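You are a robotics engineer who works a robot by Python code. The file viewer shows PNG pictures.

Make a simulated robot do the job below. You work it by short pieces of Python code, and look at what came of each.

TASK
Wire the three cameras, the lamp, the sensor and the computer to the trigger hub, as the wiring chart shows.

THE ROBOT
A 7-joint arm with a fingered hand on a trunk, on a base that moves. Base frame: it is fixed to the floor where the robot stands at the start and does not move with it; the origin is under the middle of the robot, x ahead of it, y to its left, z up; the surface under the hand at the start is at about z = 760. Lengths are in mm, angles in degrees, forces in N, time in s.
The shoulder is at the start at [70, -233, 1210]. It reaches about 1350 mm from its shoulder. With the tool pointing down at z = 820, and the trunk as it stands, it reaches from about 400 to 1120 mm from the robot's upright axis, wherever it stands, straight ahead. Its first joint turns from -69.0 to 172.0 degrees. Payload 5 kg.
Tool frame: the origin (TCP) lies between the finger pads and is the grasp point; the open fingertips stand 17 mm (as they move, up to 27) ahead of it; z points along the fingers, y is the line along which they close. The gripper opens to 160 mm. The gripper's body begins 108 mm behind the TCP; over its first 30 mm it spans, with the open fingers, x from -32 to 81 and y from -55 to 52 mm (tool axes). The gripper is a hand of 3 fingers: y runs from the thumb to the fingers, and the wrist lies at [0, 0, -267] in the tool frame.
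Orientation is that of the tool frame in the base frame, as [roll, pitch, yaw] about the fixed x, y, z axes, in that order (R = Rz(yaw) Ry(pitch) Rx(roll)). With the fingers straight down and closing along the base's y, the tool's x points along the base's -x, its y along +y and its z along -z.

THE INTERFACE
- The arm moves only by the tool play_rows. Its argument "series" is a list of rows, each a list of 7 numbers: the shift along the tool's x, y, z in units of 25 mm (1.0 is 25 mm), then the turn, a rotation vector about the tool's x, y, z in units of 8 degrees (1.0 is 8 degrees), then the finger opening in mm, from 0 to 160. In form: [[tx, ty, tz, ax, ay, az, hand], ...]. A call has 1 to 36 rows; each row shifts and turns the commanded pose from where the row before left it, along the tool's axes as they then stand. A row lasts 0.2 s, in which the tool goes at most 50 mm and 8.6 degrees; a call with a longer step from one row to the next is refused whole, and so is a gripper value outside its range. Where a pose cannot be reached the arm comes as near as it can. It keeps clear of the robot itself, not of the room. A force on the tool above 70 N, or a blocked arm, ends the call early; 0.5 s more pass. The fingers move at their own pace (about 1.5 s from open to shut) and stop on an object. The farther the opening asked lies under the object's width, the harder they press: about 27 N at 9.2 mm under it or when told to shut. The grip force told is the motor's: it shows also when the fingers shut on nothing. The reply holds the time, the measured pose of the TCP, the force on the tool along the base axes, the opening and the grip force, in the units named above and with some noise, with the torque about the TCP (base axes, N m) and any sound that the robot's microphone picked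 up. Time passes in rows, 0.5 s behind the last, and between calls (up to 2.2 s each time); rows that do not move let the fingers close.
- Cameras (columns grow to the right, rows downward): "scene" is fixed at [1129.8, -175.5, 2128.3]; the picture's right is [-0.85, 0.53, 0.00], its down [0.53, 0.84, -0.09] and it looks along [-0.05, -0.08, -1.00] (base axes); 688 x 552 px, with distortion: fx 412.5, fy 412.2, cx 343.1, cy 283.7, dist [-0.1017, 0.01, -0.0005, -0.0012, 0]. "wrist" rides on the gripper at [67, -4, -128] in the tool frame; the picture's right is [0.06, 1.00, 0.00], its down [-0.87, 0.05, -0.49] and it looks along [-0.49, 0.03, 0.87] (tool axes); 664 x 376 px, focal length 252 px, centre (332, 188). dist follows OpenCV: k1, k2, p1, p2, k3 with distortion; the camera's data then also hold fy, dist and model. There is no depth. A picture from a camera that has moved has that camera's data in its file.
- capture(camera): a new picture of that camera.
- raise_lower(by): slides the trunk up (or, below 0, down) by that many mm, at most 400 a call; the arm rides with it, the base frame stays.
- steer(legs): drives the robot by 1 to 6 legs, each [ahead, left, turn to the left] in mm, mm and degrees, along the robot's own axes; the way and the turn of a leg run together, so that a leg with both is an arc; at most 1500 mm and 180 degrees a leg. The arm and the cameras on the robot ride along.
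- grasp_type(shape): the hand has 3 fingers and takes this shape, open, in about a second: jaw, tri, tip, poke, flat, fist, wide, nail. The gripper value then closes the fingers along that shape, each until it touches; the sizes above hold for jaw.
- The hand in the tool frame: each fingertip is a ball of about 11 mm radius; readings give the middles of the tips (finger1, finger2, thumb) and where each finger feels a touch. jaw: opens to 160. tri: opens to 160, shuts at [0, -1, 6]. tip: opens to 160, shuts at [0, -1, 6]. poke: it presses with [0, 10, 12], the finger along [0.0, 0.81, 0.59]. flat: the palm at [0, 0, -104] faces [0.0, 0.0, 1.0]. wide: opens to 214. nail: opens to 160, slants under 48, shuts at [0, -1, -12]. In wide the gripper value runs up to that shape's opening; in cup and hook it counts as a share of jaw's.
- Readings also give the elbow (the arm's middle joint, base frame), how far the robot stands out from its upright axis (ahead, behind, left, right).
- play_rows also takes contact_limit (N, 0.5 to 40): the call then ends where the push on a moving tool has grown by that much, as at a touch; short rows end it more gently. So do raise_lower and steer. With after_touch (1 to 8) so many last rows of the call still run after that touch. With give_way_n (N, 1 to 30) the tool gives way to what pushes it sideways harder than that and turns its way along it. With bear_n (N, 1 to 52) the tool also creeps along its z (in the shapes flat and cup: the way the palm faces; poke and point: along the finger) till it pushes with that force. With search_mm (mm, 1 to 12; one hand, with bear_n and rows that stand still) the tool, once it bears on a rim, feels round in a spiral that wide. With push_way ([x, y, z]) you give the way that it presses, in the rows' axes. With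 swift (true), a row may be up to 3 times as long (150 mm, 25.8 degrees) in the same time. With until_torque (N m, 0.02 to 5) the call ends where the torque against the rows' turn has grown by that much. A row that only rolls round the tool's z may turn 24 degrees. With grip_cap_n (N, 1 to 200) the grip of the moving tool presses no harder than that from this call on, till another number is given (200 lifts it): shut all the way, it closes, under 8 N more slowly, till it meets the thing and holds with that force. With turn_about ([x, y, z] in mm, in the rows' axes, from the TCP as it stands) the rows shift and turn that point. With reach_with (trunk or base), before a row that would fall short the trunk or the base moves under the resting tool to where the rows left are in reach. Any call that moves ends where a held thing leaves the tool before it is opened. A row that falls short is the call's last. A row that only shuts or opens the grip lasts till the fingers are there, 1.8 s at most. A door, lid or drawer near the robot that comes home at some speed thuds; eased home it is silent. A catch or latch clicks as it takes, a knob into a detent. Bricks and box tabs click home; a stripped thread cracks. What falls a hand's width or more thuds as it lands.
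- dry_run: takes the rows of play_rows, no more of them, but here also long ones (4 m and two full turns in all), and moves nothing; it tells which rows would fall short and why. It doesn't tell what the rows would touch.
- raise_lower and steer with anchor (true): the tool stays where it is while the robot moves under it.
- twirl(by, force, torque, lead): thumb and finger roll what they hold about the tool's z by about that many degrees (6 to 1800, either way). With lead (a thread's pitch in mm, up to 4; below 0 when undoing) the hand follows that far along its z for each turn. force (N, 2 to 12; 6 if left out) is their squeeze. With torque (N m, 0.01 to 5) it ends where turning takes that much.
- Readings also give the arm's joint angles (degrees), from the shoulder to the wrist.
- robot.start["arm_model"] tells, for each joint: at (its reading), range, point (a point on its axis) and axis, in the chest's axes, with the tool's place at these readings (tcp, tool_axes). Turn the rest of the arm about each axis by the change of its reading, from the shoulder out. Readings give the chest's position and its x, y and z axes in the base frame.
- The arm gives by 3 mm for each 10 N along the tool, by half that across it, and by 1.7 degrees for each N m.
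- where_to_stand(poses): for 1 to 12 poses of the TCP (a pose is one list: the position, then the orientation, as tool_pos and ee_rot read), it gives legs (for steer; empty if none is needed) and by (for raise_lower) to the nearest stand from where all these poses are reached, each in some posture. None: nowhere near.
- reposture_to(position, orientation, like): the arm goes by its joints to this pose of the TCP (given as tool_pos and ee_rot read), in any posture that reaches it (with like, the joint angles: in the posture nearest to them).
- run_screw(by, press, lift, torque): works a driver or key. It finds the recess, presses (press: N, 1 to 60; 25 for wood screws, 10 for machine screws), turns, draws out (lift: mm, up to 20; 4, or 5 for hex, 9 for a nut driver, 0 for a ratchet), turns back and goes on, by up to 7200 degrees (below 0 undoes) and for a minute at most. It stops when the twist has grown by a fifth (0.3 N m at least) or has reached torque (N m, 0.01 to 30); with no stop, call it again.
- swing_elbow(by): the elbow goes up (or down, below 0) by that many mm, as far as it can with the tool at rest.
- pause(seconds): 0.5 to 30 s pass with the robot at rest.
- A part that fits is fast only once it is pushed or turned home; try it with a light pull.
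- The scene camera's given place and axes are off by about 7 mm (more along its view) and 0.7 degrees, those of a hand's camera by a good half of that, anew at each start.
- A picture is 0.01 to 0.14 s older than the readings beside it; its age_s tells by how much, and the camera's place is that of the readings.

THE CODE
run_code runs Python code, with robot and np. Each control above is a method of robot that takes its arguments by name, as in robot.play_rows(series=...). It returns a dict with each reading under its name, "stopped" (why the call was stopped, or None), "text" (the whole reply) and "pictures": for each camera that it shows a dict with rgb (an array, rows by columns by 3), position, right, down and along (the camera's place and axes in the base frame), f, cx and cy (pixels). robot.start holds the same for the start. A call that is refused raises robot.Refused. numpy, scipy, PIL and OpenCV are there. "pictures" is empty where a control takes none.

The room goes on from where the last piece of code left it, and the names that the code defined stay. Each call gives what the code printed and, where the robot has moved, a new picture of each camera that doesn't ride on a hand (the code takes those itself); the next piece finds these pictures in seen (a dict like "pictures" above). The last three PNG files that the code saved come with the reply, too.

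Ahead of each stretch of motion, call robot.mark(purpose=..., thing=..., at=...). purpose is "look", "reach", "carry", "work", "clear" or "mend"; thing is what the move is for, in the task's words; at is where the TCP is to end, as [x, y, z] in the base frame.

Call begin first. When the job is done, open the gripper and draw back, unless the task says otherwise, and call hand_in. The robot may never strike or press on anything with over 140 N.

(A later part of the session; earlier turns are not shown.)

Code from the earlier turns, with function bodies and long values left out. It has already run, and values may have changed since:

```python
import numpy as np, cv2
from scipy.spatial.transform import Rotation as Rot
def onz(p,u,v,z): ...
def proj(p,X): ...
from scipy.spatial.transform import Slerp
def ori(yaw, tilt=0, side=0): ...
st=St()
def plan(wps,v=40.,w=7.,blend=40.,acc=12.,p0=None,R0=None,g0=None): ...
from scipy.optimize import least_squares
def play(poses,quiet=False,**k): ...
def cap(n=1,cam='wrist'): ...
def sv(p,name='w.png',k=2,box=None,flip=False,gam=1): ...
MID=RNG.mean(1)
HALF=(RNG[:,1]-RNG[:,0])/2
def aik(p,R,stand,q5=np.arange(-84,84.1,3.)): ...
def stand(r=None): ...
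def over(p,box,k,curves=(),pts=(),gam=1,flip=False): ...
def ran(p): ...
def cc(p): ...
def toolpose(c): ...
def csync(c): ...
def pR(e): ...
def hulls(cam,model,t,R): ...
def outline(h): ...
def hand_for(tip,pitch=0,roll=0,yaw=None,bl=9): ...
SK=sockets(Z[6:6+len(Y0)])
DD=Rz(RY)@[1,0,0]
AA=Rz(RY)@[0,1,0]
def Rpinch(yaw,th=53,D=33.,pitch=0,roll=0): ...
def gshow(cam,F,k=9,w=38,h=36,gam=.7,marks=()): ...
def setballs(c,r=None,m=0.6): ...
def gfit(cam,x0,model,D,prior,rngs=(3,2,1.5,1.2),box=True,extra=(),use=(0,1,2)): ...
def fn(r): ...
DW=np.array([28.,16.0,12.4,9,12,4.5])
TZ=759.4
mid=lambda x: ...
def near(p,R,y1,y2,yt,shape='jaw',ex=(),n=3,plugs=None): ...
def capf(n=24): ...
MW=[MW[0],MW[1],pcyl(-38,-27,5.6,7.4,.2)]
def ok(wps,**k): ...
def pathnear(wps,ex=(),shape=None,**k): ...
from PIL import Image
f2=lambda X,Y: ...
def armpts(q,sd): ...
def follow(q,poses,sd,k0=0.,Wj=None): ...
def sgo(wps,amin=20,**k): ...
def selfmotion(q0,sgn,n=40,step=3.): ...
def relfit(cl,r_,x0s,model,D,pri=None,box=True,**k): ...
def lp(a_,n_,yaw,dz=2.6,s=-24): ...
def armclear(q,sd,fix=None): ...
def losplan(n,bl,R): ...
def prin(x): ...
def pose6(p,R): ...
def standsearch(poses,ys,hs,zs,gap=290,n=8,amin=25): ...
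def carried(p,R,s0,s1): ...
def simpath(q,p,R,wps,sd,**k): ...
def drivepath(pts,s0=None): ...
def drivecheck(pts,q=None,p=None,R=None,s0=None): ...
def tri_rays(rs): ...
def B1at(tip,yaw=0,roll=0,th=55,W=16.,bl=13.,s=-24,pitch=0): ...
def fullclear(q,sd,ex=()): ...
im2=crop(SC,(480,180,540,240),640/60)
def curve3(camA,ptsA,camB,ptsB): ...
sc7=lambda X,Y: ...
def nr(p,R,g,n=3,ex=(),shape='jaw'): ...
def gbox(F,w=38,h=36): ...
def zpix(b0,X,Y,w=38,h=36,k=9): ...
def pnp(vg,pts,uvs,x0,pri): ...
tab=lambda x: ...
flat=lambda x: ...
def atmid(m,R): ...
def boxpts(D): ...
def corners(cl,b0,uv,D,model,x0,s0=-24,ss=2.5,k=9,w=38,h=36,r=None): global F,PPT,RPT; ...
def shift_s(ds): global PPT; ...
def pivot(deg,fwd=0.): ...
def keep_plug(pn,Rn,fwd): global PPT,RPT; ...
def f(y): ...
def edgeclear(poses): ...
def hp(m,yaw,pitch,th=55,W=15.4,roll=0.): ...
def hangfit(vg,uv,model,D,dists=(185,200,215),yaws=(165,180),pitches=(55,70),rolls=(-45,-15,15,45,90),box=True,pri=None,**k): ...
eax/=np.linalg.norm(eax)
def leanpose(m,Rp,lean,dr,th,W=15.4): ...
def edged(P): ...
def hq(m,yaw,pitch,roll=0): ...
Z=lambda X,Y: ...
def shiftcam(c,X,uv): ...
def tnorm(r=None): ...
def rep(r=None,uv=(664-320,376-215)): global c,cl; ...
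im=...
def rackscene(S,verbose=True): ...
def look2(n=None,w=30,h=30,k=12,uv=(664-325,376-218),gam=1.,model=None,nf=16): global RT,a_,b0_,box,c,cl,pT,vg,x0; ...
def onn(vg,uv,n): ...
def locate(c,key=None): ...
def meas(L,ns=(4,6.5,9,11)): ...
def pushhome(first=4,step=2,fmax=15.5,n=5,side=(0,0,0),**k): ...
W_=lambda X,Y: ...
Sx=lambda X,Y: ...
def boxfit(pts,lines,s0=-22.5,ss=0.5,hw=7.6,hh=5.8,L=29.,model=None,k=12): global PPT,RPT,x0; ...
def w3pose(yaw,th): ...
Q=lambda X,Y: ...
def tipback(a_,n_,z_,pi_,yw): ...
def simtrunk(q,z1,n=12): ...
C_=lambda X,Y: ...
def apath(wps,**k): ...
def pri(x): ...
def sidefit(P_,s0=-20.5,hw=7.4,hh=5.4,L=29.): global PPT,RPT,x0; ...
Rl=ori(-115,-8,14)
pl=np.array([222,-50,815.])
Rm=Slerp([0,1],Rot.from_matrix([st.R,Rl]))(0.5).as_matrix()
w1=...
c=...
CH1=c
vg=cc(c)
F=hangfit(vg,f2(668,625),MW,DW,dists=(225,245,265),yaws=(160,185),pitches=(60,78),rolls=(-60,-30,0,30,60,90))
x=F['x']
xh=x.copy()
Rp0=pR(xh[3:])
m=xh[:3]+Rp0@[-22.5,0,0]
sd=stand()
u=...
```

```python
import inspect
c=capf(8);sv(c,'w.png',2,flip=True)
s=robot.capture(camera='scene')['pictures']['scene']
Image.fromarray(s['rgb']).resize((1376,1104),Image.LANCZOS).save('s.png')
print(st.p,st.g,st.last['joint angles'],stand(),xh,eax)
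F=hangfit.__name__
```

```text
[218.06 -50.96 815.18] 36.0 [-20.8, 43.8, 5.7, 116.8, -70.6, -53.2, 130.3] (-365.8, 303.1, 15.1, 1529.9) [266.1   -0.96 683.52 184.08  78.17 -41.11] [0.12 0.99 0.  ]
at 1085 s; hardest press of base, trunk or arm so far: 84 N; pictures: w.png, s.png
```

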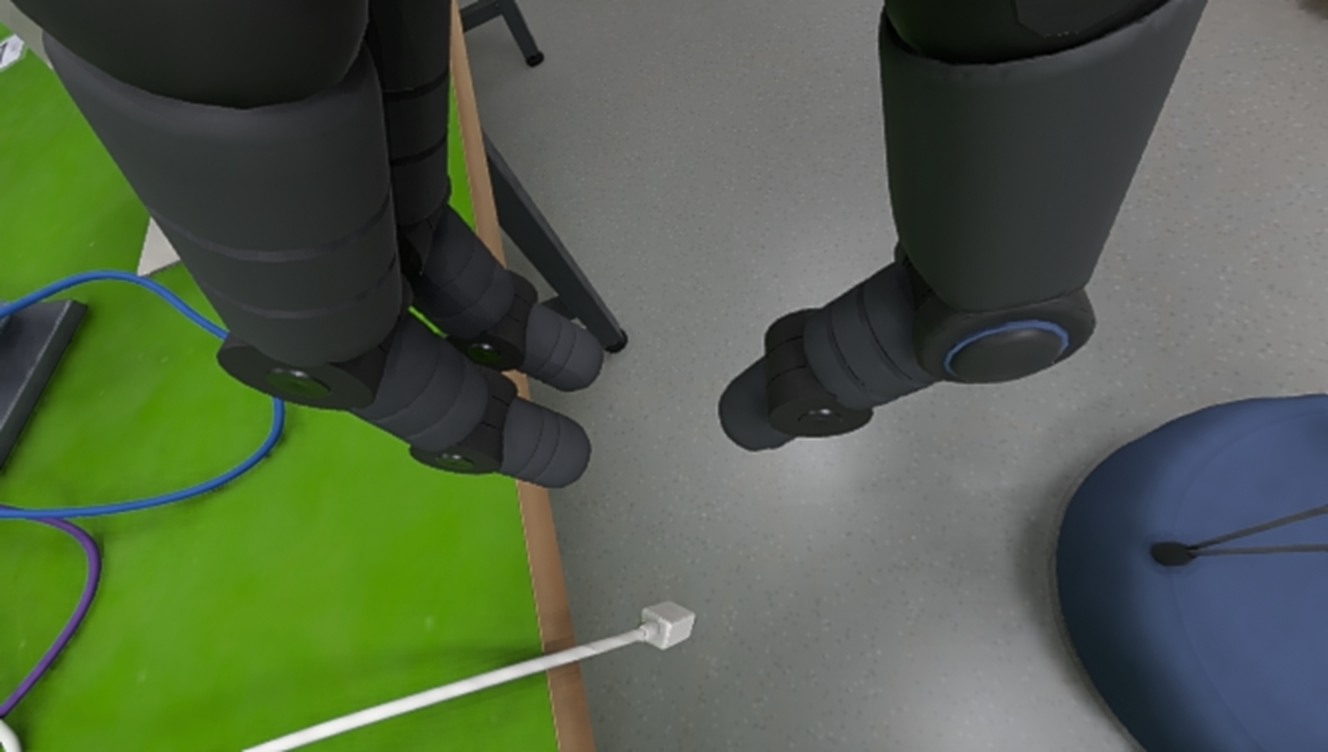

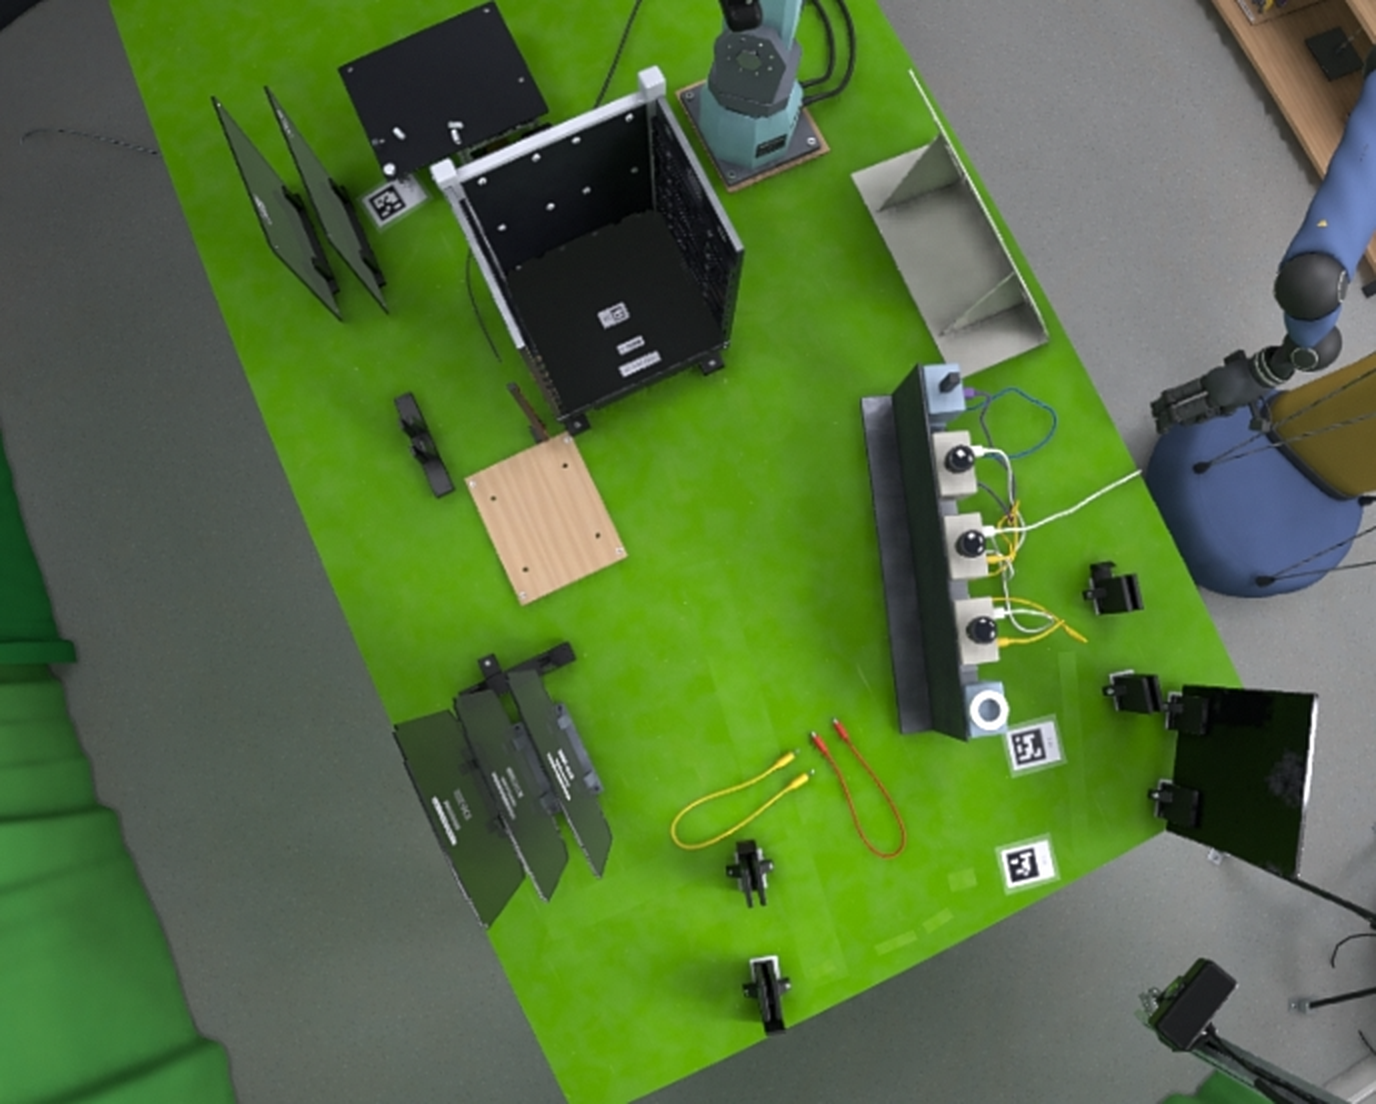

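```python
Rp=pR(xh[3:]);print(Rp.round(2))
m=xh[:3]+Rp@[-23,0,0]
for lean in (0,-8,8):
  for dr in (10,15,20,25,30):
    for th in (50,55,60):
        p,R=leanpose(m,Rp,lean,dr,th,16)
        q=follow(st.last['joint angles'],[(st.p,st.R),(p,R)],stand())[-1]
        print(lean,dr,th,edgeclear([(p,R,24)]),edgeclear([(p,R,30)]),R[:,2].round(2),R[:,1].round(2),q.round(),round(float((HALF-np.abs(q-MID)).min())))
print(st.R.round(2))
```

```text
[[-0.2   0.7  -0.69]
 [-0.01 -0.71 -0.71]
 [-0.98 -0.13  0.15]]
0 10 50 (2.7, 'f11.25') (2.0, 'f11.25') [ 0.38  0.32 -0.87] [ 0.19 -0.94 -0.27] [-20.  25.  16. 100. -55. -37. 149.] 23
0 10 55 (1.2, 'f11.25') (0.5, 'f11.25') [ 0.32  0.28 -0.91] [ 0.19 -0.95 -0.23] [-18.  27.  14. 100. -59. -41. 154.] 18
0 10 60 (-0.3, 'f11.25') (-1.0, 'f11.25') [ 0.25  0.24 -0.94] [ 0.18 -0.96 -0.2 ] [-15.  29.  11.  99. -65. -44. 161.] 11
0 15 50 (6.3, 'f11.0') (6.1, 'f11.0') [ 0.41  0.27 -0.87] [ 0.11 -0.96 -0.25] [-21.  23.  16. 102. -51. -40. 150.] 22
0 15 55 (4.9, 'f11.0') (4.6, 'f11.0') [ 0.34  0.24 -0.91] [ 0.1  -0.97 -0.21] [-19.  26.  14. 101. -56. -44. 156.] 16
0 15 60 (3.4, 'f11.0') (3.1, 'f11.0') [ 0.27  0.2  -0.94] [ 0.1  -0.98 -0.18] [-16.  28.  11. 101. -62. -48. 163.] 9
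0 20 50 (9.6, 'f11.0') (9.4, 'f11.0') [ 0.43  0.22 -0.88] [ 0.03 -0.97 -0.23] [-22.  21.  16. 103. -47. -44. 150.] 22
0 20 55 (8.2, 'f11.0') (8.0, 'f11.0') [ 0.36  0.19 -0.91] [ 0.02 -0.98 -0.2 ] [-19.  24.  13. 103. -53. -48. 158.] 14
0 20 60 (6.9, 'f11.0') (6.7, 'f11.0') [ 0.28  0.16 -0.95] [ 0.01 -0.99 -0.16] [-16.  27.  11. 102. -60. -51. 166.] 6
0 25 50 (12.8, 'f10.75') (12.9, 'f10.75') [ 0.45  0.17 -0.88] [-0.05 -0.98 -0.21] [-22.  20.  15. 105. -42. -47. 150.] 22
0 25 55 (11.8, 'f10.75') (11.8, 'f10.75') [ 0.37  0.14 -0.92] [-0.06 -0.98 -0.18] [-20.  23.  13. 104. -49. -51. 159.] 13
0 25 60 (10.6, 'f11.0') (10.5, 'f11.0') [ 0.3   0.12 -0.95] [-0.07 -0.99 -0.15] [-17.  26.  10. 103. -57. -54. 169.] 3
0 30 50 (15.1, 'f10.25') (15.5, 'f10.25') [ 0.46  0.11 -0.88] [-0.13 -0.97 -0.2 ] [-23.  19.  14. 106. -36. -50. 150.] 22
0 30 55 (14.5, 'f10.5') (14.8, 'f10.5') [ 0.39  0.1  -0.92] [-0.15 -0.98 -0.16] [-20.  22.  12. 105. -44. -54. 160.] 12
0 30 60 (13.7, 'f10.5') (13.9, 'f10.5') [ 0.31  0.08 -0.95] [-0.16 -0.98 -0.13] [-17.  25.  10. 104. -54. -57. 171.] 1
-8 10 50 (1.2, 'f11.25') (0.8, 'f11.25') [ 0.26  0.34 -0.91] [ 0.16 -0.94 -0.31] [-16.  28.  14.  97. -65. -38. 160.] 12
-8 10 55 (-0.7, 'f11.25') (-1.2, 'f11.25') [ 0.19  0.3  -0.94] [ 0.15 -0.95 -0.27] [-13.  30.  12.  96. -71. -41. 166.] 6
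-8 10 60 (-3.6, 'f12.0') (-4.0, 'f12.0') [ 0.12  0.25 -0.96] [ 0.15 -0.96 -0.24] [ -9.  30.  10.  95. -78. -44. 171.] 1
-8 15 50 (5.2, 'f11.25') (4.8, 'f11.25') [ 0.28  0.29 -0.91] [ 0.08 -0.96 -0.28] [-17.  27.  14.  99. -63. -41. 163.] 9
-8 15 55 (3.4, 'f11.25') (3.0, 'f11.25') [ 0.21  0.25 -0.94] [ 0.07 -0.97 -0.24] [-13.  29.  12.  98. -69. -44. 169.] 3
-8 15 60 (1.6, 'f11.25') (1.1, 'f11.25') [ 0.13  0.22 -0.97] [ 0.07 -0.98 -0.21] [-10.  30.  10.  96. -77. -47. 176.] -4
-8 20 50 (9.0, 'f11.0') (9.1, 'f11.0') [ 0.31  0.24 -0.92] [-0.   -0.97 -0.25] [-17.  26.  14. 101. -60. -45. 165.] 7
-8 20 55 (7.5, 'f11.0') (7.4, 'f11.25') [ 0.23  0.21 -0.95] [-0.01 -0.98 -0.21] [-14.  28.  12.  99. -67. -48. 173.] -1
-8 20 60 (5.7, 'f11.25') (5.5, 'f11.25') [ 0.15  0.18 -0.97] [-0.01 -0.98 -0.18] [-10.  29.  10.  97. -75. -50. 180.] -8
-8 25 50 (12.1, 'f11.0') (12.2, 'f11.0') [ 0.32  0.18 -0.93] [-0.08 -0.97 -0.22] [-18.  25.  13. 102. -57. -49. 167.] 5
-8 25 55 (10.7, 'f11.0') (10.7, 'f11.0') [ 0.24  0.16 -0.96] [-0.09 -0.98 -0.19] [-14.  27.  11. 101. -65. -52. 176.] -4
-8 25 60 (9.2, 'f11.0') (9.2, 'f11.0') [ 0.16  0.13 -0.98] [-0.09 -0.98 -0.15] [-10.  28.   9.  98. -74. -54. 184.] -12
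-8 30 50 (15.0, 'f10.5') (15.3, 'f10.75') [ 0.34  0.13 -0.93] [-0.16 -0.97 -0.19] [-18.  24.  12. 103. -53. -53. 169.] 3
-8 30 55 (13.9, 'f10.75') (14.2, 'f10.75') [ 0.25  0.11 -0.96] [-0.17 -0.97 -0.16] [-14.  26.  10. 102. -63. -55. 179.] -7
-8 30 60 (12.7, 'f10.75') (12.9, 'f11.0') [ 0.17  0.09 -0.98] [-0.17 -0.98 -0.12] [-10.  28.   8.  99. -73. -57. 188.] -16
8 10 50 (3.2, 'f11.0') (2.7, 'f11.0') [ 0.5   0.31 -0.81] [ 0.23 -0.95 -0.22] [-24.  20.  18. 102. -45. -34. 136.] 36
8 10 55 (1.9, 'f11.0') (1.4, 'f11.0') [ 0.44  0.27 -0.86] [ 0.21 -0.96 -0.19] [-22.  22.  16. 102. -48. -39. 141.] 31
8 10 60 (0.7, 'f11.0') (0.1, 'f11.0') [ 0.37  0.22 -0.9 ] [ 0.2  -0.97 -0.16] [-20.  25.  14. 102. -51. -44. 146.] 26
8 15 50 (6.7, 'f11.0') (6.3, 'f11.0') [ 0.52  0.26 -0.81] [ 0.15 -0.97 -0.21] [-24.  18.  18. 103. -41. -37. 136.] 36
8 15 55 (5.5, 'f11.0') (5.0, 'f11.0') [ 0.46  0.22 -0.86] [ 0.13 -0.97 -0.18] [-23.  20.  16. 104. -44. -42. 141.] 31
8 15 60 (4.4, 'f11.0') (3.9, 'f11.0') [ 0.39  0.18 -0.9 ] [ 0.12 -0.98 -0.15] [-21.  23.  14. 104. -48. -47. 148.] 24
8 20 50 (10.3, 'f10.75') (10.1, 'f11.0') [ 0.55  0.21 -0.81] [ 0.06 -0.98 -0.21] [-25.  16.  18. 104. -36. -40. 135.] 37
8 20 55 (9.3, 'f11.0') (9.0, 'f11.0') [ 0.48  0.18 -0.86] [ 0.05 -0.98 -0.18] [-23.  19.  16. 105. -39. -45. 141.] 31
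8 20 60 (8.2, 'f11.0') (7.9, 'f11.0') [ 0.41  0.14 -0.9 ] [ 0.03 -0.99 -0.14] [-21.  22.  13. 105. -44. -50. 149.] 23
8 25 50 (12.9, 'f10.25') (13.0, 'f10.5') [ 0.57  0.15 -0.81] [-0.02 -0.98 -0.2 ] [-25.  14.  17. 105. -30. -42. 135.] 37
8 25 55 (12.3, 'f10.5') (12.3, 'f10.5') [ 0.5   0.13 -0.86] [-0.04 -0.98 -0.17] [-24.  17.  15. 106. -34. -48. 141.] 31
8 25 60 (11.6, 'f10.5') (11.5, 'f10.75') [ 0.42  0.1  -0.9 ] [-0.05 -0.99 -0.14] [-22.  21.  12. 106. -39. -52. 150.] 22
8 30 50 (14.7, 'f10.0') (15.0, 'f10.0') [ 0.58  0.1  -0.81] [-0.11 -0.97 -0.2 ] [-25.  12.  16. 106. -24. -44. 134.] 35
8 30 55 (14.6, 'f10.25') (14.8, 'f10.25') [ 0.51  0.08 -0.86] [-0.12 -0.98 -0.16] [-24.  16.  13. 107. -27. -50. 141.] 31
8 30 60 (14.1, 'f10.25') (14.4, 'f10.25') [ 0.43  0.06 -0.9 ] [-0.14 -0.98 -0.13] [-22.  21.  11. 106. -34. -55. 151.] 21
[[ 0.42  0.87  0.28]
 [ 0.9  -0.44  0.01]
 [ 0.13  0.24 -0.96]]
at 1085 s; hardest press of base, trunk or arm so far: 84 N; pictures: none, as the robot has not moved
```

```python
def gpose(x,dr=10,th=54,off=2.5,s=-23.,lean=0):
    Rp=pR(x[3:]);m=x[:3]+Rp@[s,0,0]
    p,R=leanpose(m,Rp,lean,dr,th,16);u=R@np.array([15,33,1.6])/36.3
    return p-u*off,R
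pg,Rg=gpose(xh)
back=-Rg[:,2]*26+np.array([-8,0,0])
wps=[(pg+back*2.2+[-10,0,0],Rot.from_matrix(Rg).as_matrix(),32),(pg+back,Rg,30)]
print(pg,edgeclear(plan(wps)),edgeclear([(pg,Rg,25)]),apath(wps))
robot.mark(purpose='reach',thing='free plug of the CAM B DATA lead',at=pg.tolist())
r=sgo(wps,v=25,w=7,blend=30,acc=8,hold=2)
c=capf(12);sv(c,'w.png',2,flip=True)
```

```text
[260.6   -0.88 708.58] (16.4, 'f11.0') (3.0, 'f11.25') ((216, 'table'), 13, array([-21.,  27.,  16., 104., -61., -40., 156.]), array([-308., -193., 1056.]))
13 clear (216, 'holder1') | every row is in reach
arm ((216, 'table'), 13, array([-21.,  27.,  16., 104., -61., -40., 156.]), array([-308., -194., 1056.]))
t 1088.2 pos [243.7, -7.7, 731.5] rot [-164.7, -21.7, 5.4] F [-0.4, 0.4, -0.9] M [0.02, -0.02, 0.03] w 29.4 gf 0.0 stop None
at 1088 s; hardest press of base, trunk or arm so far: 84 N; pictures: scene, w.png
```

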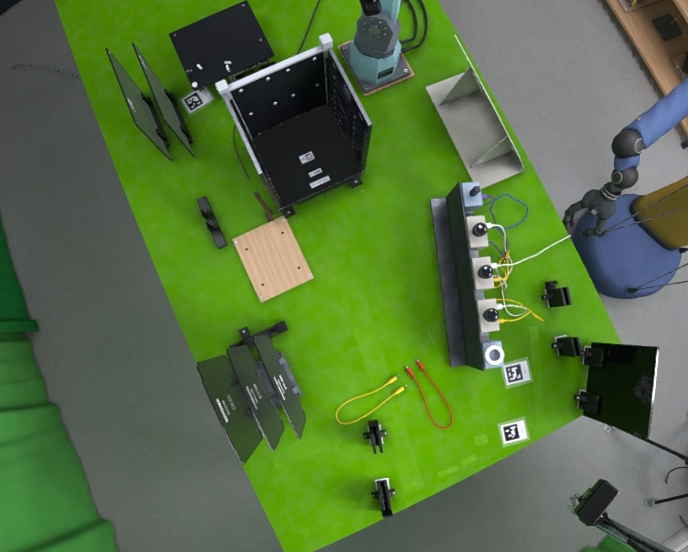

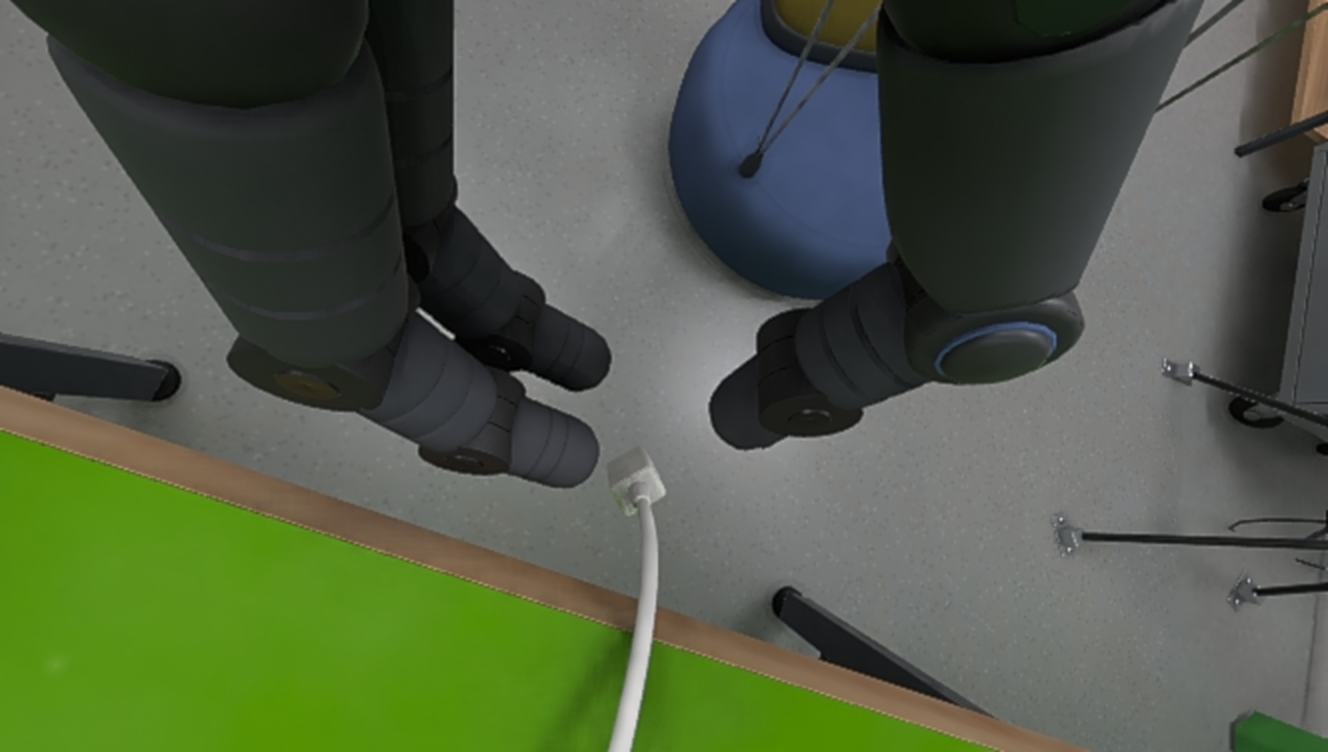

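```python
CH2=capf(20);vg=cc(CH2);v1=cc(CH1)
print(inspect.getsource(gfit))
F=relfit(CH2,st.last,[xh,xh+[0,0,0,0,0,10],xh+[2,0,2,0,0,0],xh+[0,2,-2,0,0,0]],MW,DW)
Image.fromarray(gshow(vg,F,k=12,w=28,h=28)).save('f.png');print(F['x'].round(1))
F0=dict(F);
im=over(vg,(320,110,376,166),12,[outline(q) for q in hulls(vg,MW,xh[:3],pR(xh[3:]))],gam=.8)[::-1,::-1]
u=proj(v1,mid(xh))[0].astype(int)
im2=over(v1,(u[0]-28,u[1]-28,u[0]+28,u[1]+28),12,[outline(q) for q in hulls(v1,MW,F['x'][:3],pR(F['x'][3:]))],gam=.8)[::-1,::-1]
Image.fromarray(np.hstack([im,im2])).save('w.png')
```

```text
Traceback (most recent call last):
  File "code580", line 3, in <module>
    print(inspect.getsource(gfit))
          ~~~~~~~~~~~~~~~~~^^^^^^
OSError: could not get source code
at 1088 s; hardest press of base, trunk or arm so far: 84 N; pictures: none, as the robot has not moved
```

```python
F=relfit(CH2,st.last,[xh,xh+[0,0,0,0,0,10],xh+[2,0,2,0,0,0],xh+[0,2,-2,0,0,0]],MW,DW)
Image.fromarray(gshow(vg,F,k=12,w=28,h=28)).save('f.png');print(F['x'].round(1))
im=over(vg,(320,110,376,166),12,[outline(q) for q in hulls(vg,MW,xh[:3],pR(xh[3:]))],gam=.8)[::-1,::-1]
u=proj(v1,mid(xh))[0].astype(int)
im2=over(v1,(u[0]-28,u[1]-28,u[0]+28,u[1]+28),12,[outline(q) for q in hulls(v1,MW,F['x'][:3],pR(F['x'][3:]))],gam=.8)[::-1,::-1]
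Image.fromarray(np.hstack([im,im2])).save('w.png')
```

```text
sc 28 [-128.08  394.21  686.17] [218.03  80.6  -31.82] [0.23 0.35 2.3  3.76 0.4  3.83] balls [[-37.7, 18.2, 24.4], [-22.6, 2.3, 44.8], [-44.6, -34.7, 10.6]]
[266.2  -2.2 686.2 191.6  80.6 -31.8]
at 1088 s; hardest press of base, trunk or arm so far: 84 N; pictures: f.png, w.png
```

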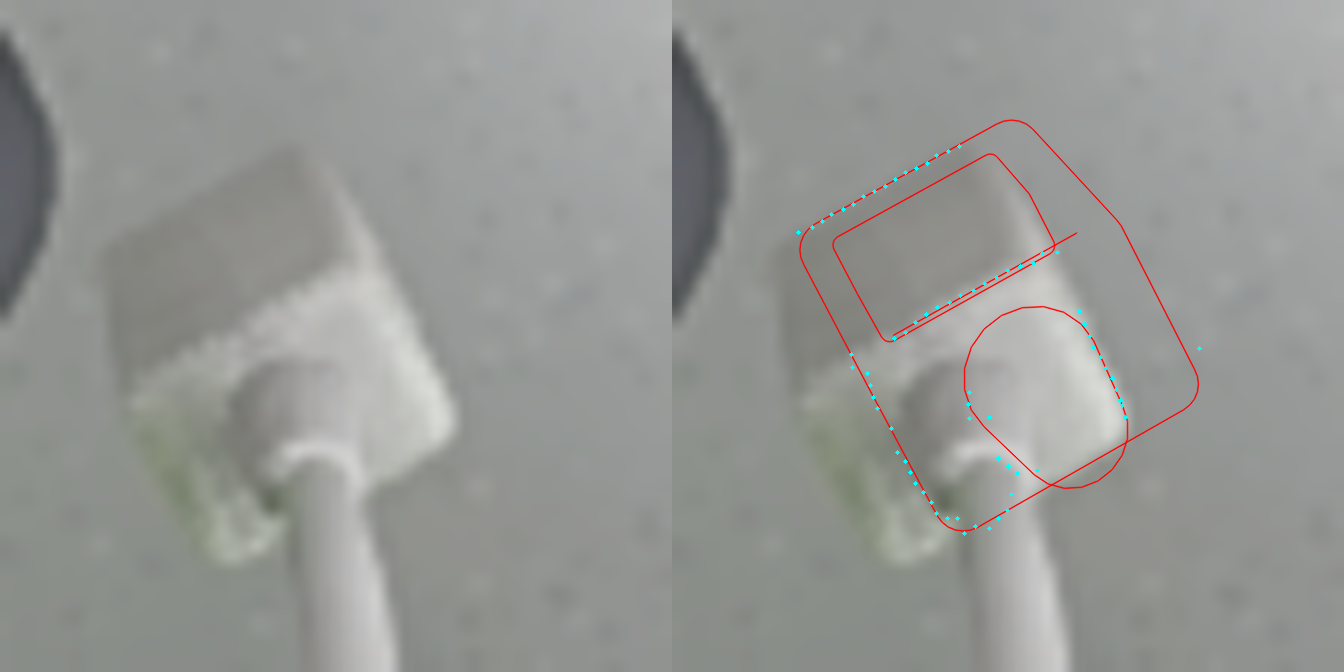

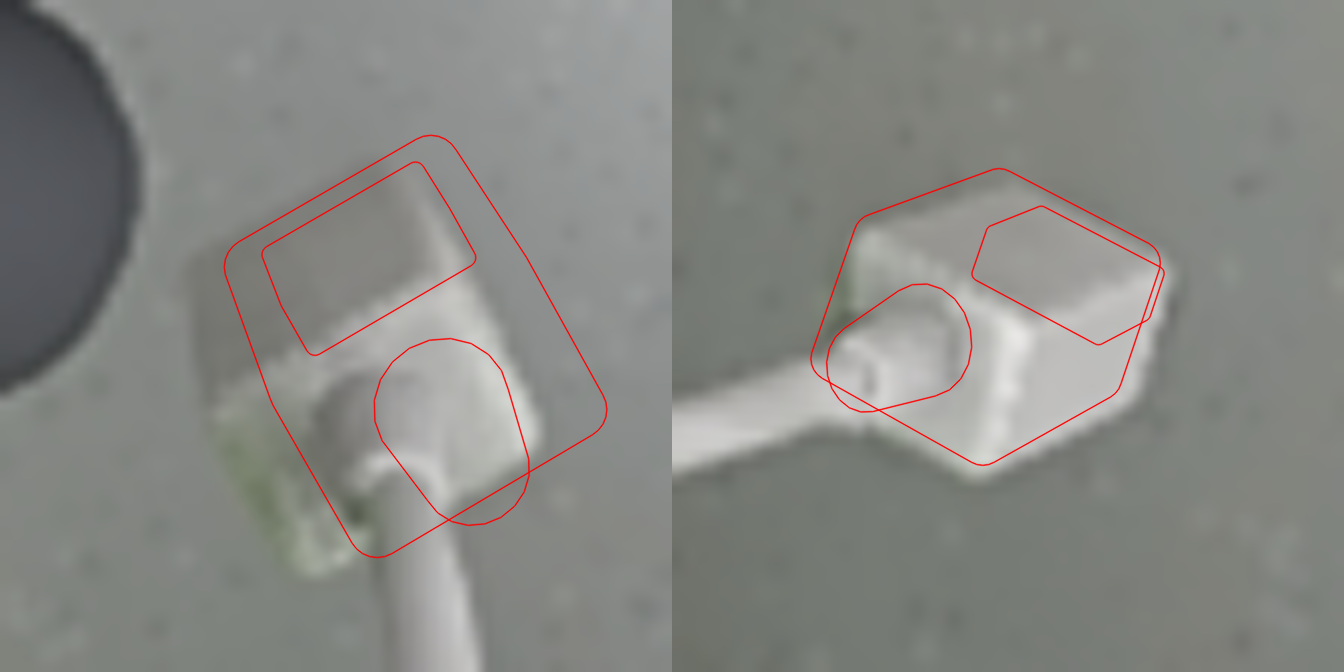

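```python
def Zp(b0,uv,w=28,h=28,k=12): return np.array(zpix(b0,*uv,w=w,h=h,k=k))
def cornerfit(views,x0,hw=7.6,hh=5.8,L=29.5):
    Pn={'FL':(-.3,hw,hh),'FR':(-.3,-hw,hh),'TL':(-L,hw,hh),'TR':(-L,-hw,hh),'BL':(-L,hw,-hh),'BR':(-L,-hw,-hh),'RE':(-L-10,0,0),'FBL':(-.3,hw,-hh),'FBR':(-.3,-hw,-hh)}
    def f(x):
        R=pR(x[3:]);return np.concatenate([(proj(v,x[:3]+R@Pn[n])[0]-u)/.4 for v,pts in views for n,u in pts.items()])
    so=least_squares(f,x0);print(so.fun.round(1),np.sqrt(np.diag(np.linalg.inv(so.jac.T@so.jac))).round(2));return so.x
b2=(320,110);b1=(u[0]-28,u[1]-28)
P2={n:Zp(b2,q) for n,q in dict(TL=(212,408),TR=(447,272),BR=(548,445),BL=(303,588),FL=(183,260),FR=(392,148),RE=(405,475)).items()}
P1={n:Zp(b1,(q[0]-672,q[1])) for n,q in dict(TL=(853,232),TR=(1022,328),BR=(980,487),FL=(1015,181),FR=(1182,268),FBR=(1140,407),RE=(855,385)).items()}
xa=cornerfit([(vg,P2)],xh);print(xa.round(1))
xb=cornerfit([(vg,P2),(v1,P1)],xh);print(xb.round(1))
for x in (xa,xb): print((x[:3]+pR(x[3:])@[-23,0,0]).round(1),pR(x[3:])[:,1].round(2),pR(x[3:])[:,0].round(2))
```

```text
[ 0.7  0.8 -1.1  0.8  0.1  0.1 -0.9  1.5  0.1 -0.8  0.3 -0.2  0.8 -2.1] [0.23 0.4  2.04 2.49 0.51 2.73]
[267.7  -2.3 676.5 176.5  78.2 -47.8]
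[-1.1 -0.7 -1.7 -1.6  0.3 -1.2 -2.   1.3 -1.  -1.1  0.1 -1.2 -0.3 -3.9 -2.1  1.1 -1.8  2.1 -0.2  2.6 -1.7  0.1  0.7  1.4  1.   1.  -0.8  2.8] [0.18 0.17 0.56 1.54 0.36 1.78]
[267.9  -1.3 672.  179.7  77.3 -44.5]
[272.4  -2.5 699. ] [ 0.68 -0.71 -0.15] [-0.2   0.01 -0.98]
[272.9  -1.4 694.4] [ 0.68 -0.72 -0.15] [-0.22  0.   -0.98]
at 1088 s; hardest press of base, trunk or arm so far: 84 N; pictures: none, as the robot has not moved
```

```python
xh=(xa+xb)/2;print(xh.round(1))
for lean in (0,6,12):
  for dr in (5,10,15,20):
    for th in (50,54):
        p,R=gpose(xh,dr,th,2.5,lean=lean)
        q=follow(st.last['joint angles'],[(st.p,st.R),(p,R)],stand())[-1]
        print(lean,dr,th,edgeclear([(p,R,25)]),edgeclear([(p,R,16)]),q.round(),round(float((HALF-np.abs(q-MID)).min())))
# slab edge in this picture
for uv in [(0,428),(400,553),(800,680)]:
    print(onz(vg,664-uv[0]/2,376-uv[1]/2,TZ).round(1) , end=' ');P_=onz(vg,664-uv[0]/2,376-uv[1]/2,TZ);print(296.8+.115*P_[1])
```

```text
[267.8  -1.8 674.2 178.1  77.7 -46.1]
0 5 50 (1.1, 'f11.5') (1.9, 'f11.5') [-19.  26.  16.  97. -57. -33. 147.] 25
0 5 54 (-1.0, 'f11.5') (-0.1, 'f11.5') [-17.  27.  14.  97. -61. -36. 151.] 21
0 10 50 (5.5, 'f11.5') (6.2, 'f11.5') [-20.  24.  16.  99. -54. -36. 149.] 23
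0 10 54 (3.5, 'f11.5') (4.3, 'f11.5') [-18.  26.  15.  99. -58. -40. 153.] 19
0 15 50 (9.9, 'f11.25') (10.1, 'f11.25') [-20.  22.  16. 100. -51. -40. 150.] 22
0 15 54 (8.1, 'f11.25') (8.3, 'f11.25') [-19.  24.  15. 100. -55. -43. 155.] 17
0 20 50 (13.4, 'f11.25') (13.5, 'f11.25') [-21.  21.  16. 102. -47. -43. 150.] 22
0 20 54 (11.7, 'f11.25') (11.8, 'f11.25') [-19.  22.  15. 102. -51. -47. 156.] 16
6 5 50 (2.7, 'f11.5') (3.7, 'f11.5') [-22.  24.  17.  98. -50. -31. 139.] 33
6 5 54 (1.0, 'f11.5') (2.1, 'f11.5') [-20.  25.  15.  99. -53. -35. 142.] 30
6 10 50 (7.4, 'f11.25') (7.9, 'f11.25') [-23.  22.  17. 100. -47. -34. 140.] 32
6 10 54 (5.6, 'f11.25') (6.2, 'f11.25') [-21.  23.  16. 100. -49. -38. 144.] 28
6 15 50 (11.0, 'f11.25') (11.3, 'f11.25') [-23.  19.  17. 102. -42. -37. 140.] 32
6 15 54 (9.3, 'f11.25') (9.7, 'f11.25') [-22.  21.  16. 102. -45. -41. 144.] 28
6 20 50 (14.8, 'f11.25') (14.9, 'f11.0') [-24.  18.  17. 103. -38. -40. 140.] 32
6 20 54 (13.2, 'f11.25') (13.5, 'f11.25') [-22.  19.  15. 103. -41. -44. 145.] 27
12 5 50 (4.6, 'f11.25') (5.3, 'f11.25') [-24.  21.  17.  99. -43. -28. 131.] 41
12 5 54 (2.9, 'f11.25') (3.8, 'f11.25') [-23.  22.  16. 100. -45. -33. 133.] 39
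12 10 50 (8.2, 'f11.25') (8.9, 'f11.25') [-25.  19.  18. 101. -39. -30. 131.] 41
12 10 54 (6.7, 'f11.25') (7.4, 'f11.25') [-24.  20.  16. 101. -41. -35. 134.] 38
12 15 50 (12.2, 'f11.25') (12.7, 'f11.0') [-25.  17.  18. 102. -35. -33. 131.] 40
12 15 54 (10.7, 'f11.25') (11.3, 'f11.25') [-24.  18.  16. 103. -37. -38. 135.] 37
12 20 50 (15.4, 'f11.0') (15.4, 'f11.0') [-26.  15.  17. 103. -30. -35. 131.] 38
12 20 54 (14.2, 'f11.0') (14.3, 'f11.0') [-25.  16.  16. 104. -32. -40. 135.] 37
[ 285.1 -128.6  759.4] 282.0139407336804
[292.6 -58.5 759.4] 290.07147557759555
[302.9  33.8 759.4] 300.6922355226652
at 1088 s; hardest press of base, trunk or arm so far: 84 N; pictures: none, as the robot has not moved
```

```python
pg,Rg=gpose(xh,10,53,1.5,s=-23.5)
wps=[(pg-Rg[:,2]*14+[-3,0,0],Rg,27),(pg,Rg,26)]
print(edgeclear(plan(wps,v=10)))
r=sgo(wps,v=12,w=5,blend=10,acc=5,hold=2);print(r.get('touch'))
CH3=capf(20);v3=cc(CH3);pT,RT=toolpose(CH3)
b3=(664-325-30,376-218-30);bx=(b3[0],b3[1],b3[0]+60,b3[1]+60)
Image.fromarray(np.hstack([over(v3,bx,12,gam=.8)[::-1,::-1],over(v3,bx,12,[outline(q) for q in hulls(v3,MW,xh[:3],pR(xh[3:]))],gam=.8)[::-1,::-1]])).save('f.png');sv(CH3,'w.png',2,flip=True)
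print([(pR(xh[3:]).T@(pT+RT@np.array(t)-xh[:3])).round(1).tolist() for t in r['fingertips']])
```

```text
(3.1, 'f11.5')
5 clear (201, 'holder1') | every row is in reach
arm ((178, 'table'), 16, array([-18.,  25.,  15.,  99., -57., -39., 152.]), array([-296., -176., 1044.]))
t 1089.7 pos [263.8, -1.5, 699.1] rot [-163.3, -22.0, 3.5] F [-0.1, 0.2, 0.3] M [-0.02, -0.01, 0.0] w 26.4 gf 0.1 stop None
None
[[-21.0, 22.9, 6.1], [-5.4, 6.8, 24.9], [-25.3, -25.4, -8.9]]
at 1090 s; hardest press of base, trunk or arm so far: 84 N; pictures: scene, f.png, w.png
```

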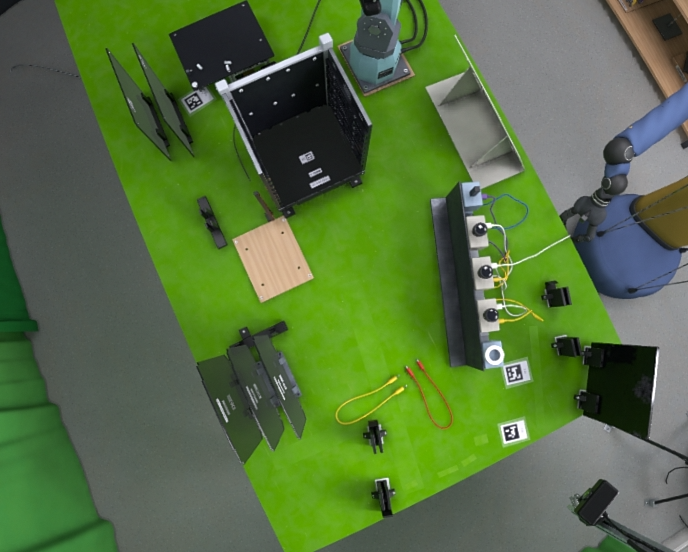

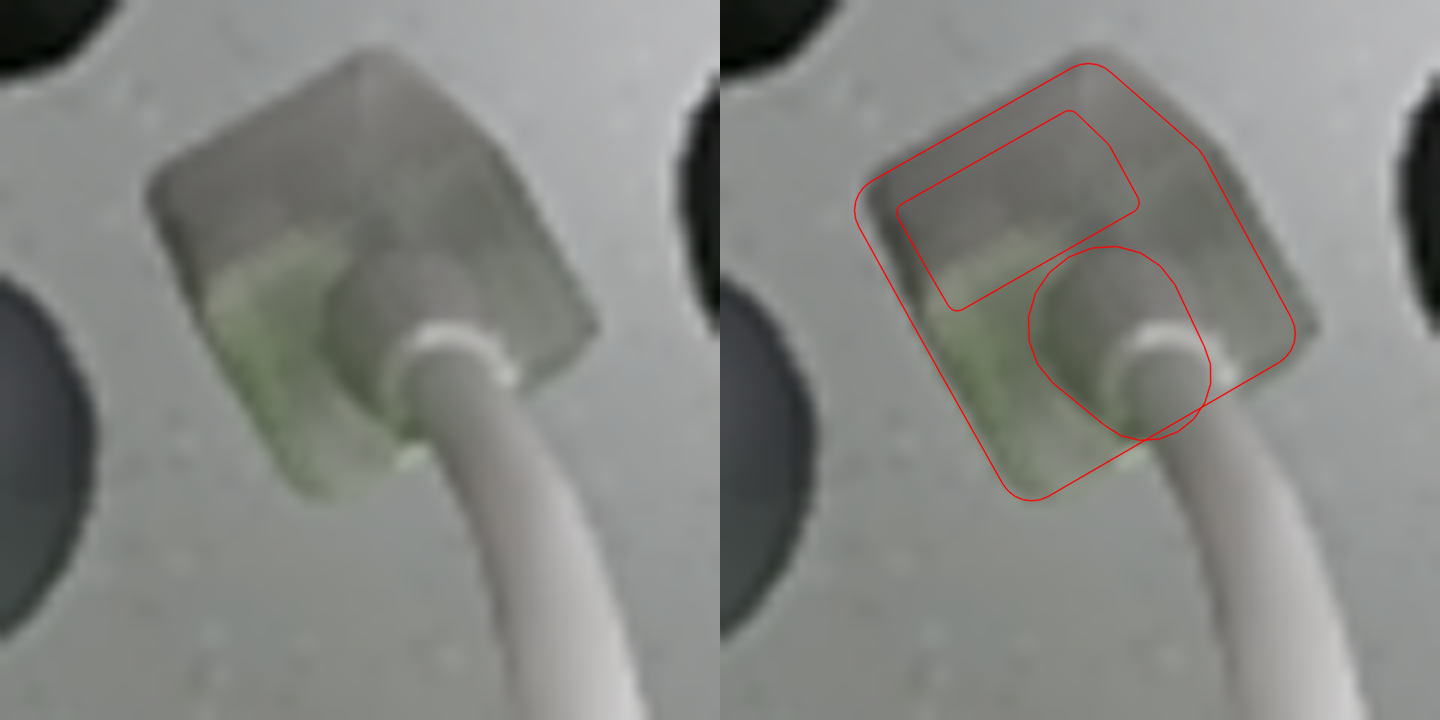

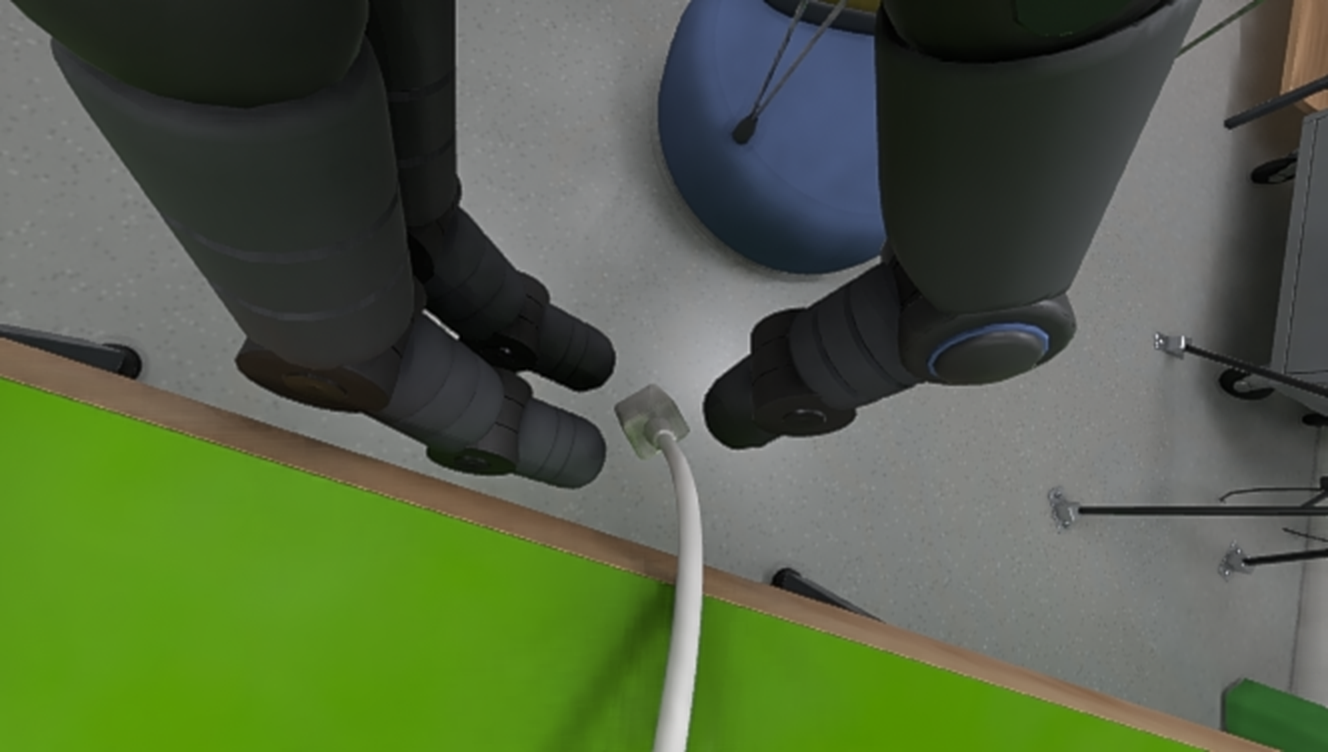

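```python
P3={n:Zp(b3,q,30,30) for n,q in dict(TL=(207,290),TR=(488,135),BR=(605,332),BL=(315,505),FL=(140,185),FR=(378,42),RE=(455,385)).items()}
for vs in ([(v3,P3)],[(v3,P3),(vg,P2)],[(v3,P3),(vg,P2),(v1,P1)]):
    x=cornerfit(vs,xh);print(x.round(1),[(pR(x[3:]).T@(pT+RT@np.array(t)-x[:3])).round(1).tolist() for t in r['fingertips']])
```

```text
[ 0.4 -1.6 -0.4  0.4  0.5 -2.1 -1.8 -0.2  0.2  1.4  0.2 -0.2  0.9  2.3] [0.24 0.32 1.44 1.94 0.42 2.14]
[266.6  -1.6 672.9 182.5  77.  -42. ] [[-22.4, 23.7, 6.2], [-6.4, 7.6, 24.5], [-27.1, -24.5, -8.9]]
[ 2.9 -1.6 -0.2  1.5 -0.3 -2.8 -0.4 -2.1  1.4  0.1 -0.  -0.7  2.   2.4 -0.2  1.  -2.3  1.3 -1.2  0.5 -1.9  1.7 -0.2  0.3 -0.2  1.1 -0.6 -2.2] [0.15 0.2  0.79 1.47 0.31 1.63]
[267.3  -2.4 677.5 178.5  77.8 -45.9] [[-17.8, 23.3, 4.9], [-2.3, 7.2, 23.6], [-22.2, -24.9, -10.2]]
[ 1.3 -3.  -0.4 -0.9  0.3 -4.2 -1.1 -2.5  0.2 -0.7 -0.4 -2.2  1.6  0.8 -1.9  1.1 -3.2  0.6 -1.5  0.5 -3.1  2.5 -1.5  0.5 -0.9  0.8 -1.7 -2.1 -1.5  2.5 -1.6  3.4  0.   3.5 -1.3  1.3  0.7  2.6  1.1  1.9 -0.3  4. ] [0.12 0.13 0.38 1.19 0.26 1.34]
[267.3  -1.6 674.5 179.7  77.5 -44.4] [[-20.8, 23.4, 5.9], [-5.1, 7.4, 24.6], [-25.3, -24.9, -8.9]]
at 1090 s; hardest press of base, trunk or arm so far: 84 N; pictures: none, as the robot has not moved
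```

```python
xh=x;Rp=pR(xh[3:])
p1=st.p+Rp@[0,0,1.4]
r=play([(p1,st.R,20),(p1,st.R,16),(p1,st.R,12),(p1,st.R,0),(p1,st.R,0)],grip_cap_n=14);print(r['fingertips'],r.get('touch'))
c=capf(20);v3=cc(c);pT,RT=toolpose(c)
Image.fromarray(np.hstack([over(v3,bx,12,gam=.7)[::-1,::-1],over(v3,bx,12,[outline(q) for q in hulls(v3,MW,xh[:3],pR(xh[3:]))],gam=.7)[::-1,::-1]])).save('f.png')
```

```text
t 1091.8 pos [263.6, -2.5, 698.8] rot [-163.3, -22.1, 3.5] F [0.4, 0.2, 0.5] M [-0.01, 0.02, -0.02] w 10.4 gf 14.1 stop None
[[14.6, 15.8, 5.9], [-14.9, 10.7, 3.8], [0.8, -14.7, 3.2]] [[10.4, 9.6, 4.3], [-8.1, 9.1, 14.5], [5.3, -5.9, 4.9]]
at 1092 s; hardest press of base, trunk or arm so far: 84 N; pictures: scene, f.png
```

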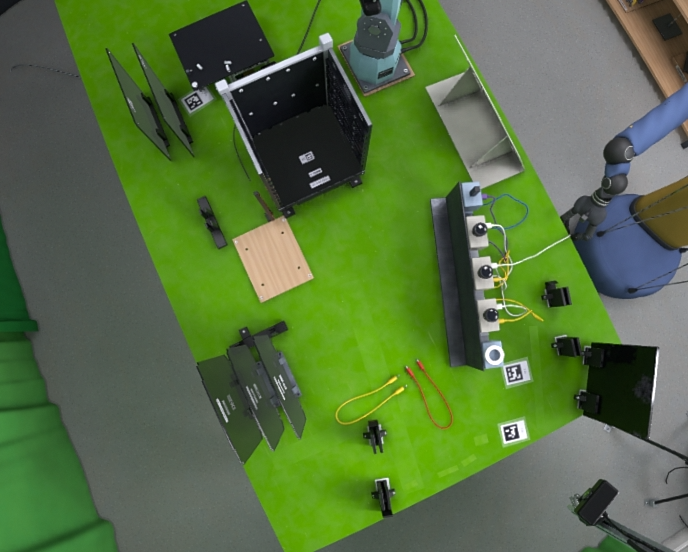

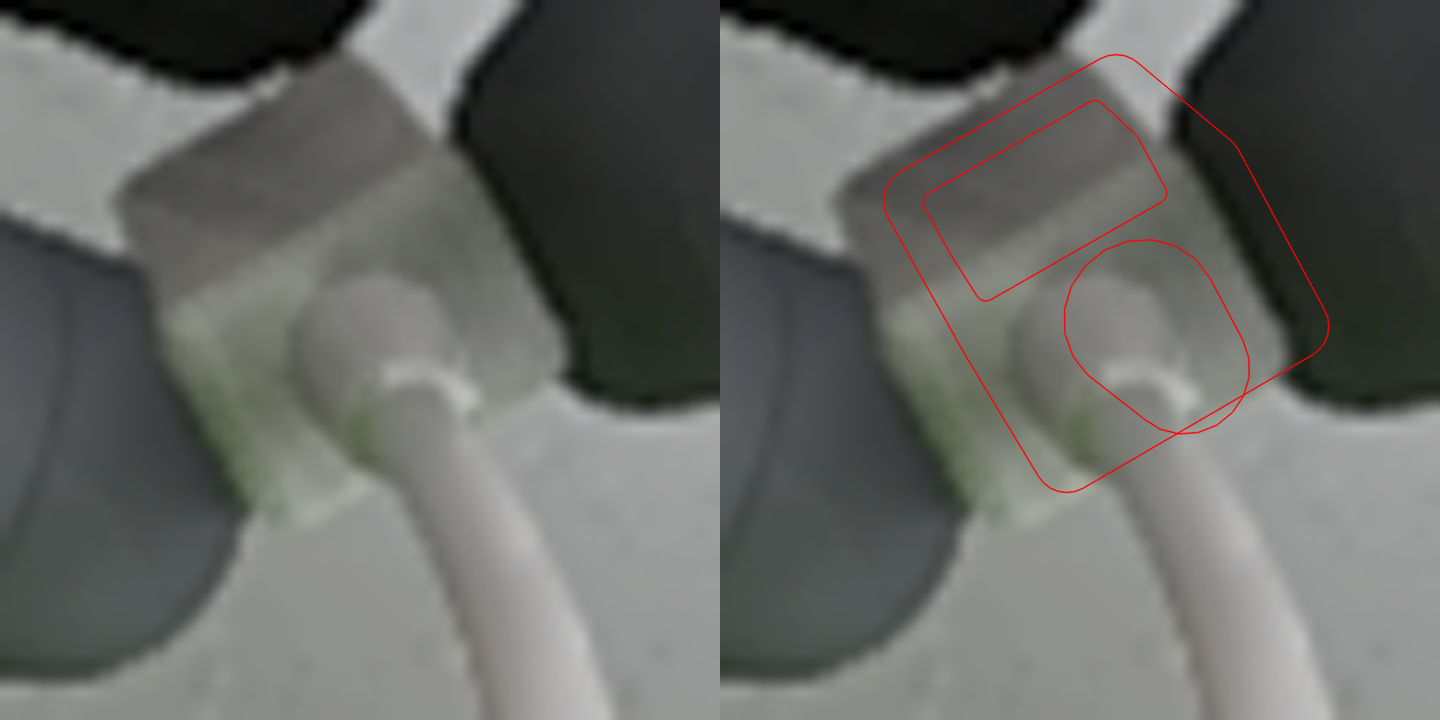

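```python
P4={n:Zp(b3,q,30,30) for n,q in dict(TL=(155,318),TR=(455,145),BR=(578,365),BL=(282,545),FL=(112,192),FR=(345,45),RE=(425,420)).items()}
x=cornerfit([(v3,P4)],xh);Rp=pR(x[3:]);print(x.round(1),[(Rp.T@(pT+RT@np.array(t)-x[:3])).round(1).tolist() for t in r['fingertips']])
print('touch',[(Rp.T@(pT+RT@np.array(t)-x[:3])).round(1).tolist() for t in r['touch']])
RPT,PPT=RT.T@Rp,RT.T@(x[:3]-pT);print(PPT.round(1),RPT.round(2));print(Rpinch(0,56,36.5).T.round(2))
S_=SK['H_D3'];bl=9
p,R=hand_for(S_,pitch=0);print(R[:,2].round(2),[ran(p+R@np.array(t)).round(1) for t in r['fingertips']],near(p,R,15.8,10.7,-14.7,shape='jaw',n=6))
s=cap(4,'scene');sv(s,'s.png',6,box=(440,170,600,340))
```

```text
[-0.7 -1.7 -0.8 -0.9 -0.6 -0.5 -1.1  0.3  2.1  0.6 -1.1  0.1  2.2  2.1] [0.22 0.29 1.3  1.73 0.41 1.92]
[268.3  -5.6 680.3 181.1  76.2 -44.1] [[-18.3, 14.9, 0.2], [-3.7, -5.4, 16.8], [-19.1, -18.2, -5.4]]
touch [[-18.4, 7.3, 0.5], [0.3, -1.3, 5.3], [-18.4, -8.2, -4.7]]
[-4.   7.4 17.7] [[-0.59  0.54 -0.61]
 [ 0.22  0.83  0.51]
 [ 0.78  0.17 -0.61]]
[[-0.52  0.41 -0.75]
 [ 0.2   0.91  0.36]
 [ 0.83  0.04 -0.56]]
[ 0.77 -0.2  -0.61] [array([-65.2,  27.3, 811.5]), array([-85.5,  12.7, 828.1]), array([-98.3,  28.1, 805.9])] [(-4.1, 'H_SENS', 'th0.75'), (0.5, 'H_D2', 'f10.5'), (1.2, 'hub', 'f20.0'), (19.6, 'tops', 'f21.25'), (20.9, 'plate', 'thnail'), (26.0, 'H_LINK', 'th1.5')]
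at 1092 s; hardest press of base, trunk or arm so far: 84 N; pictures: s.png
```

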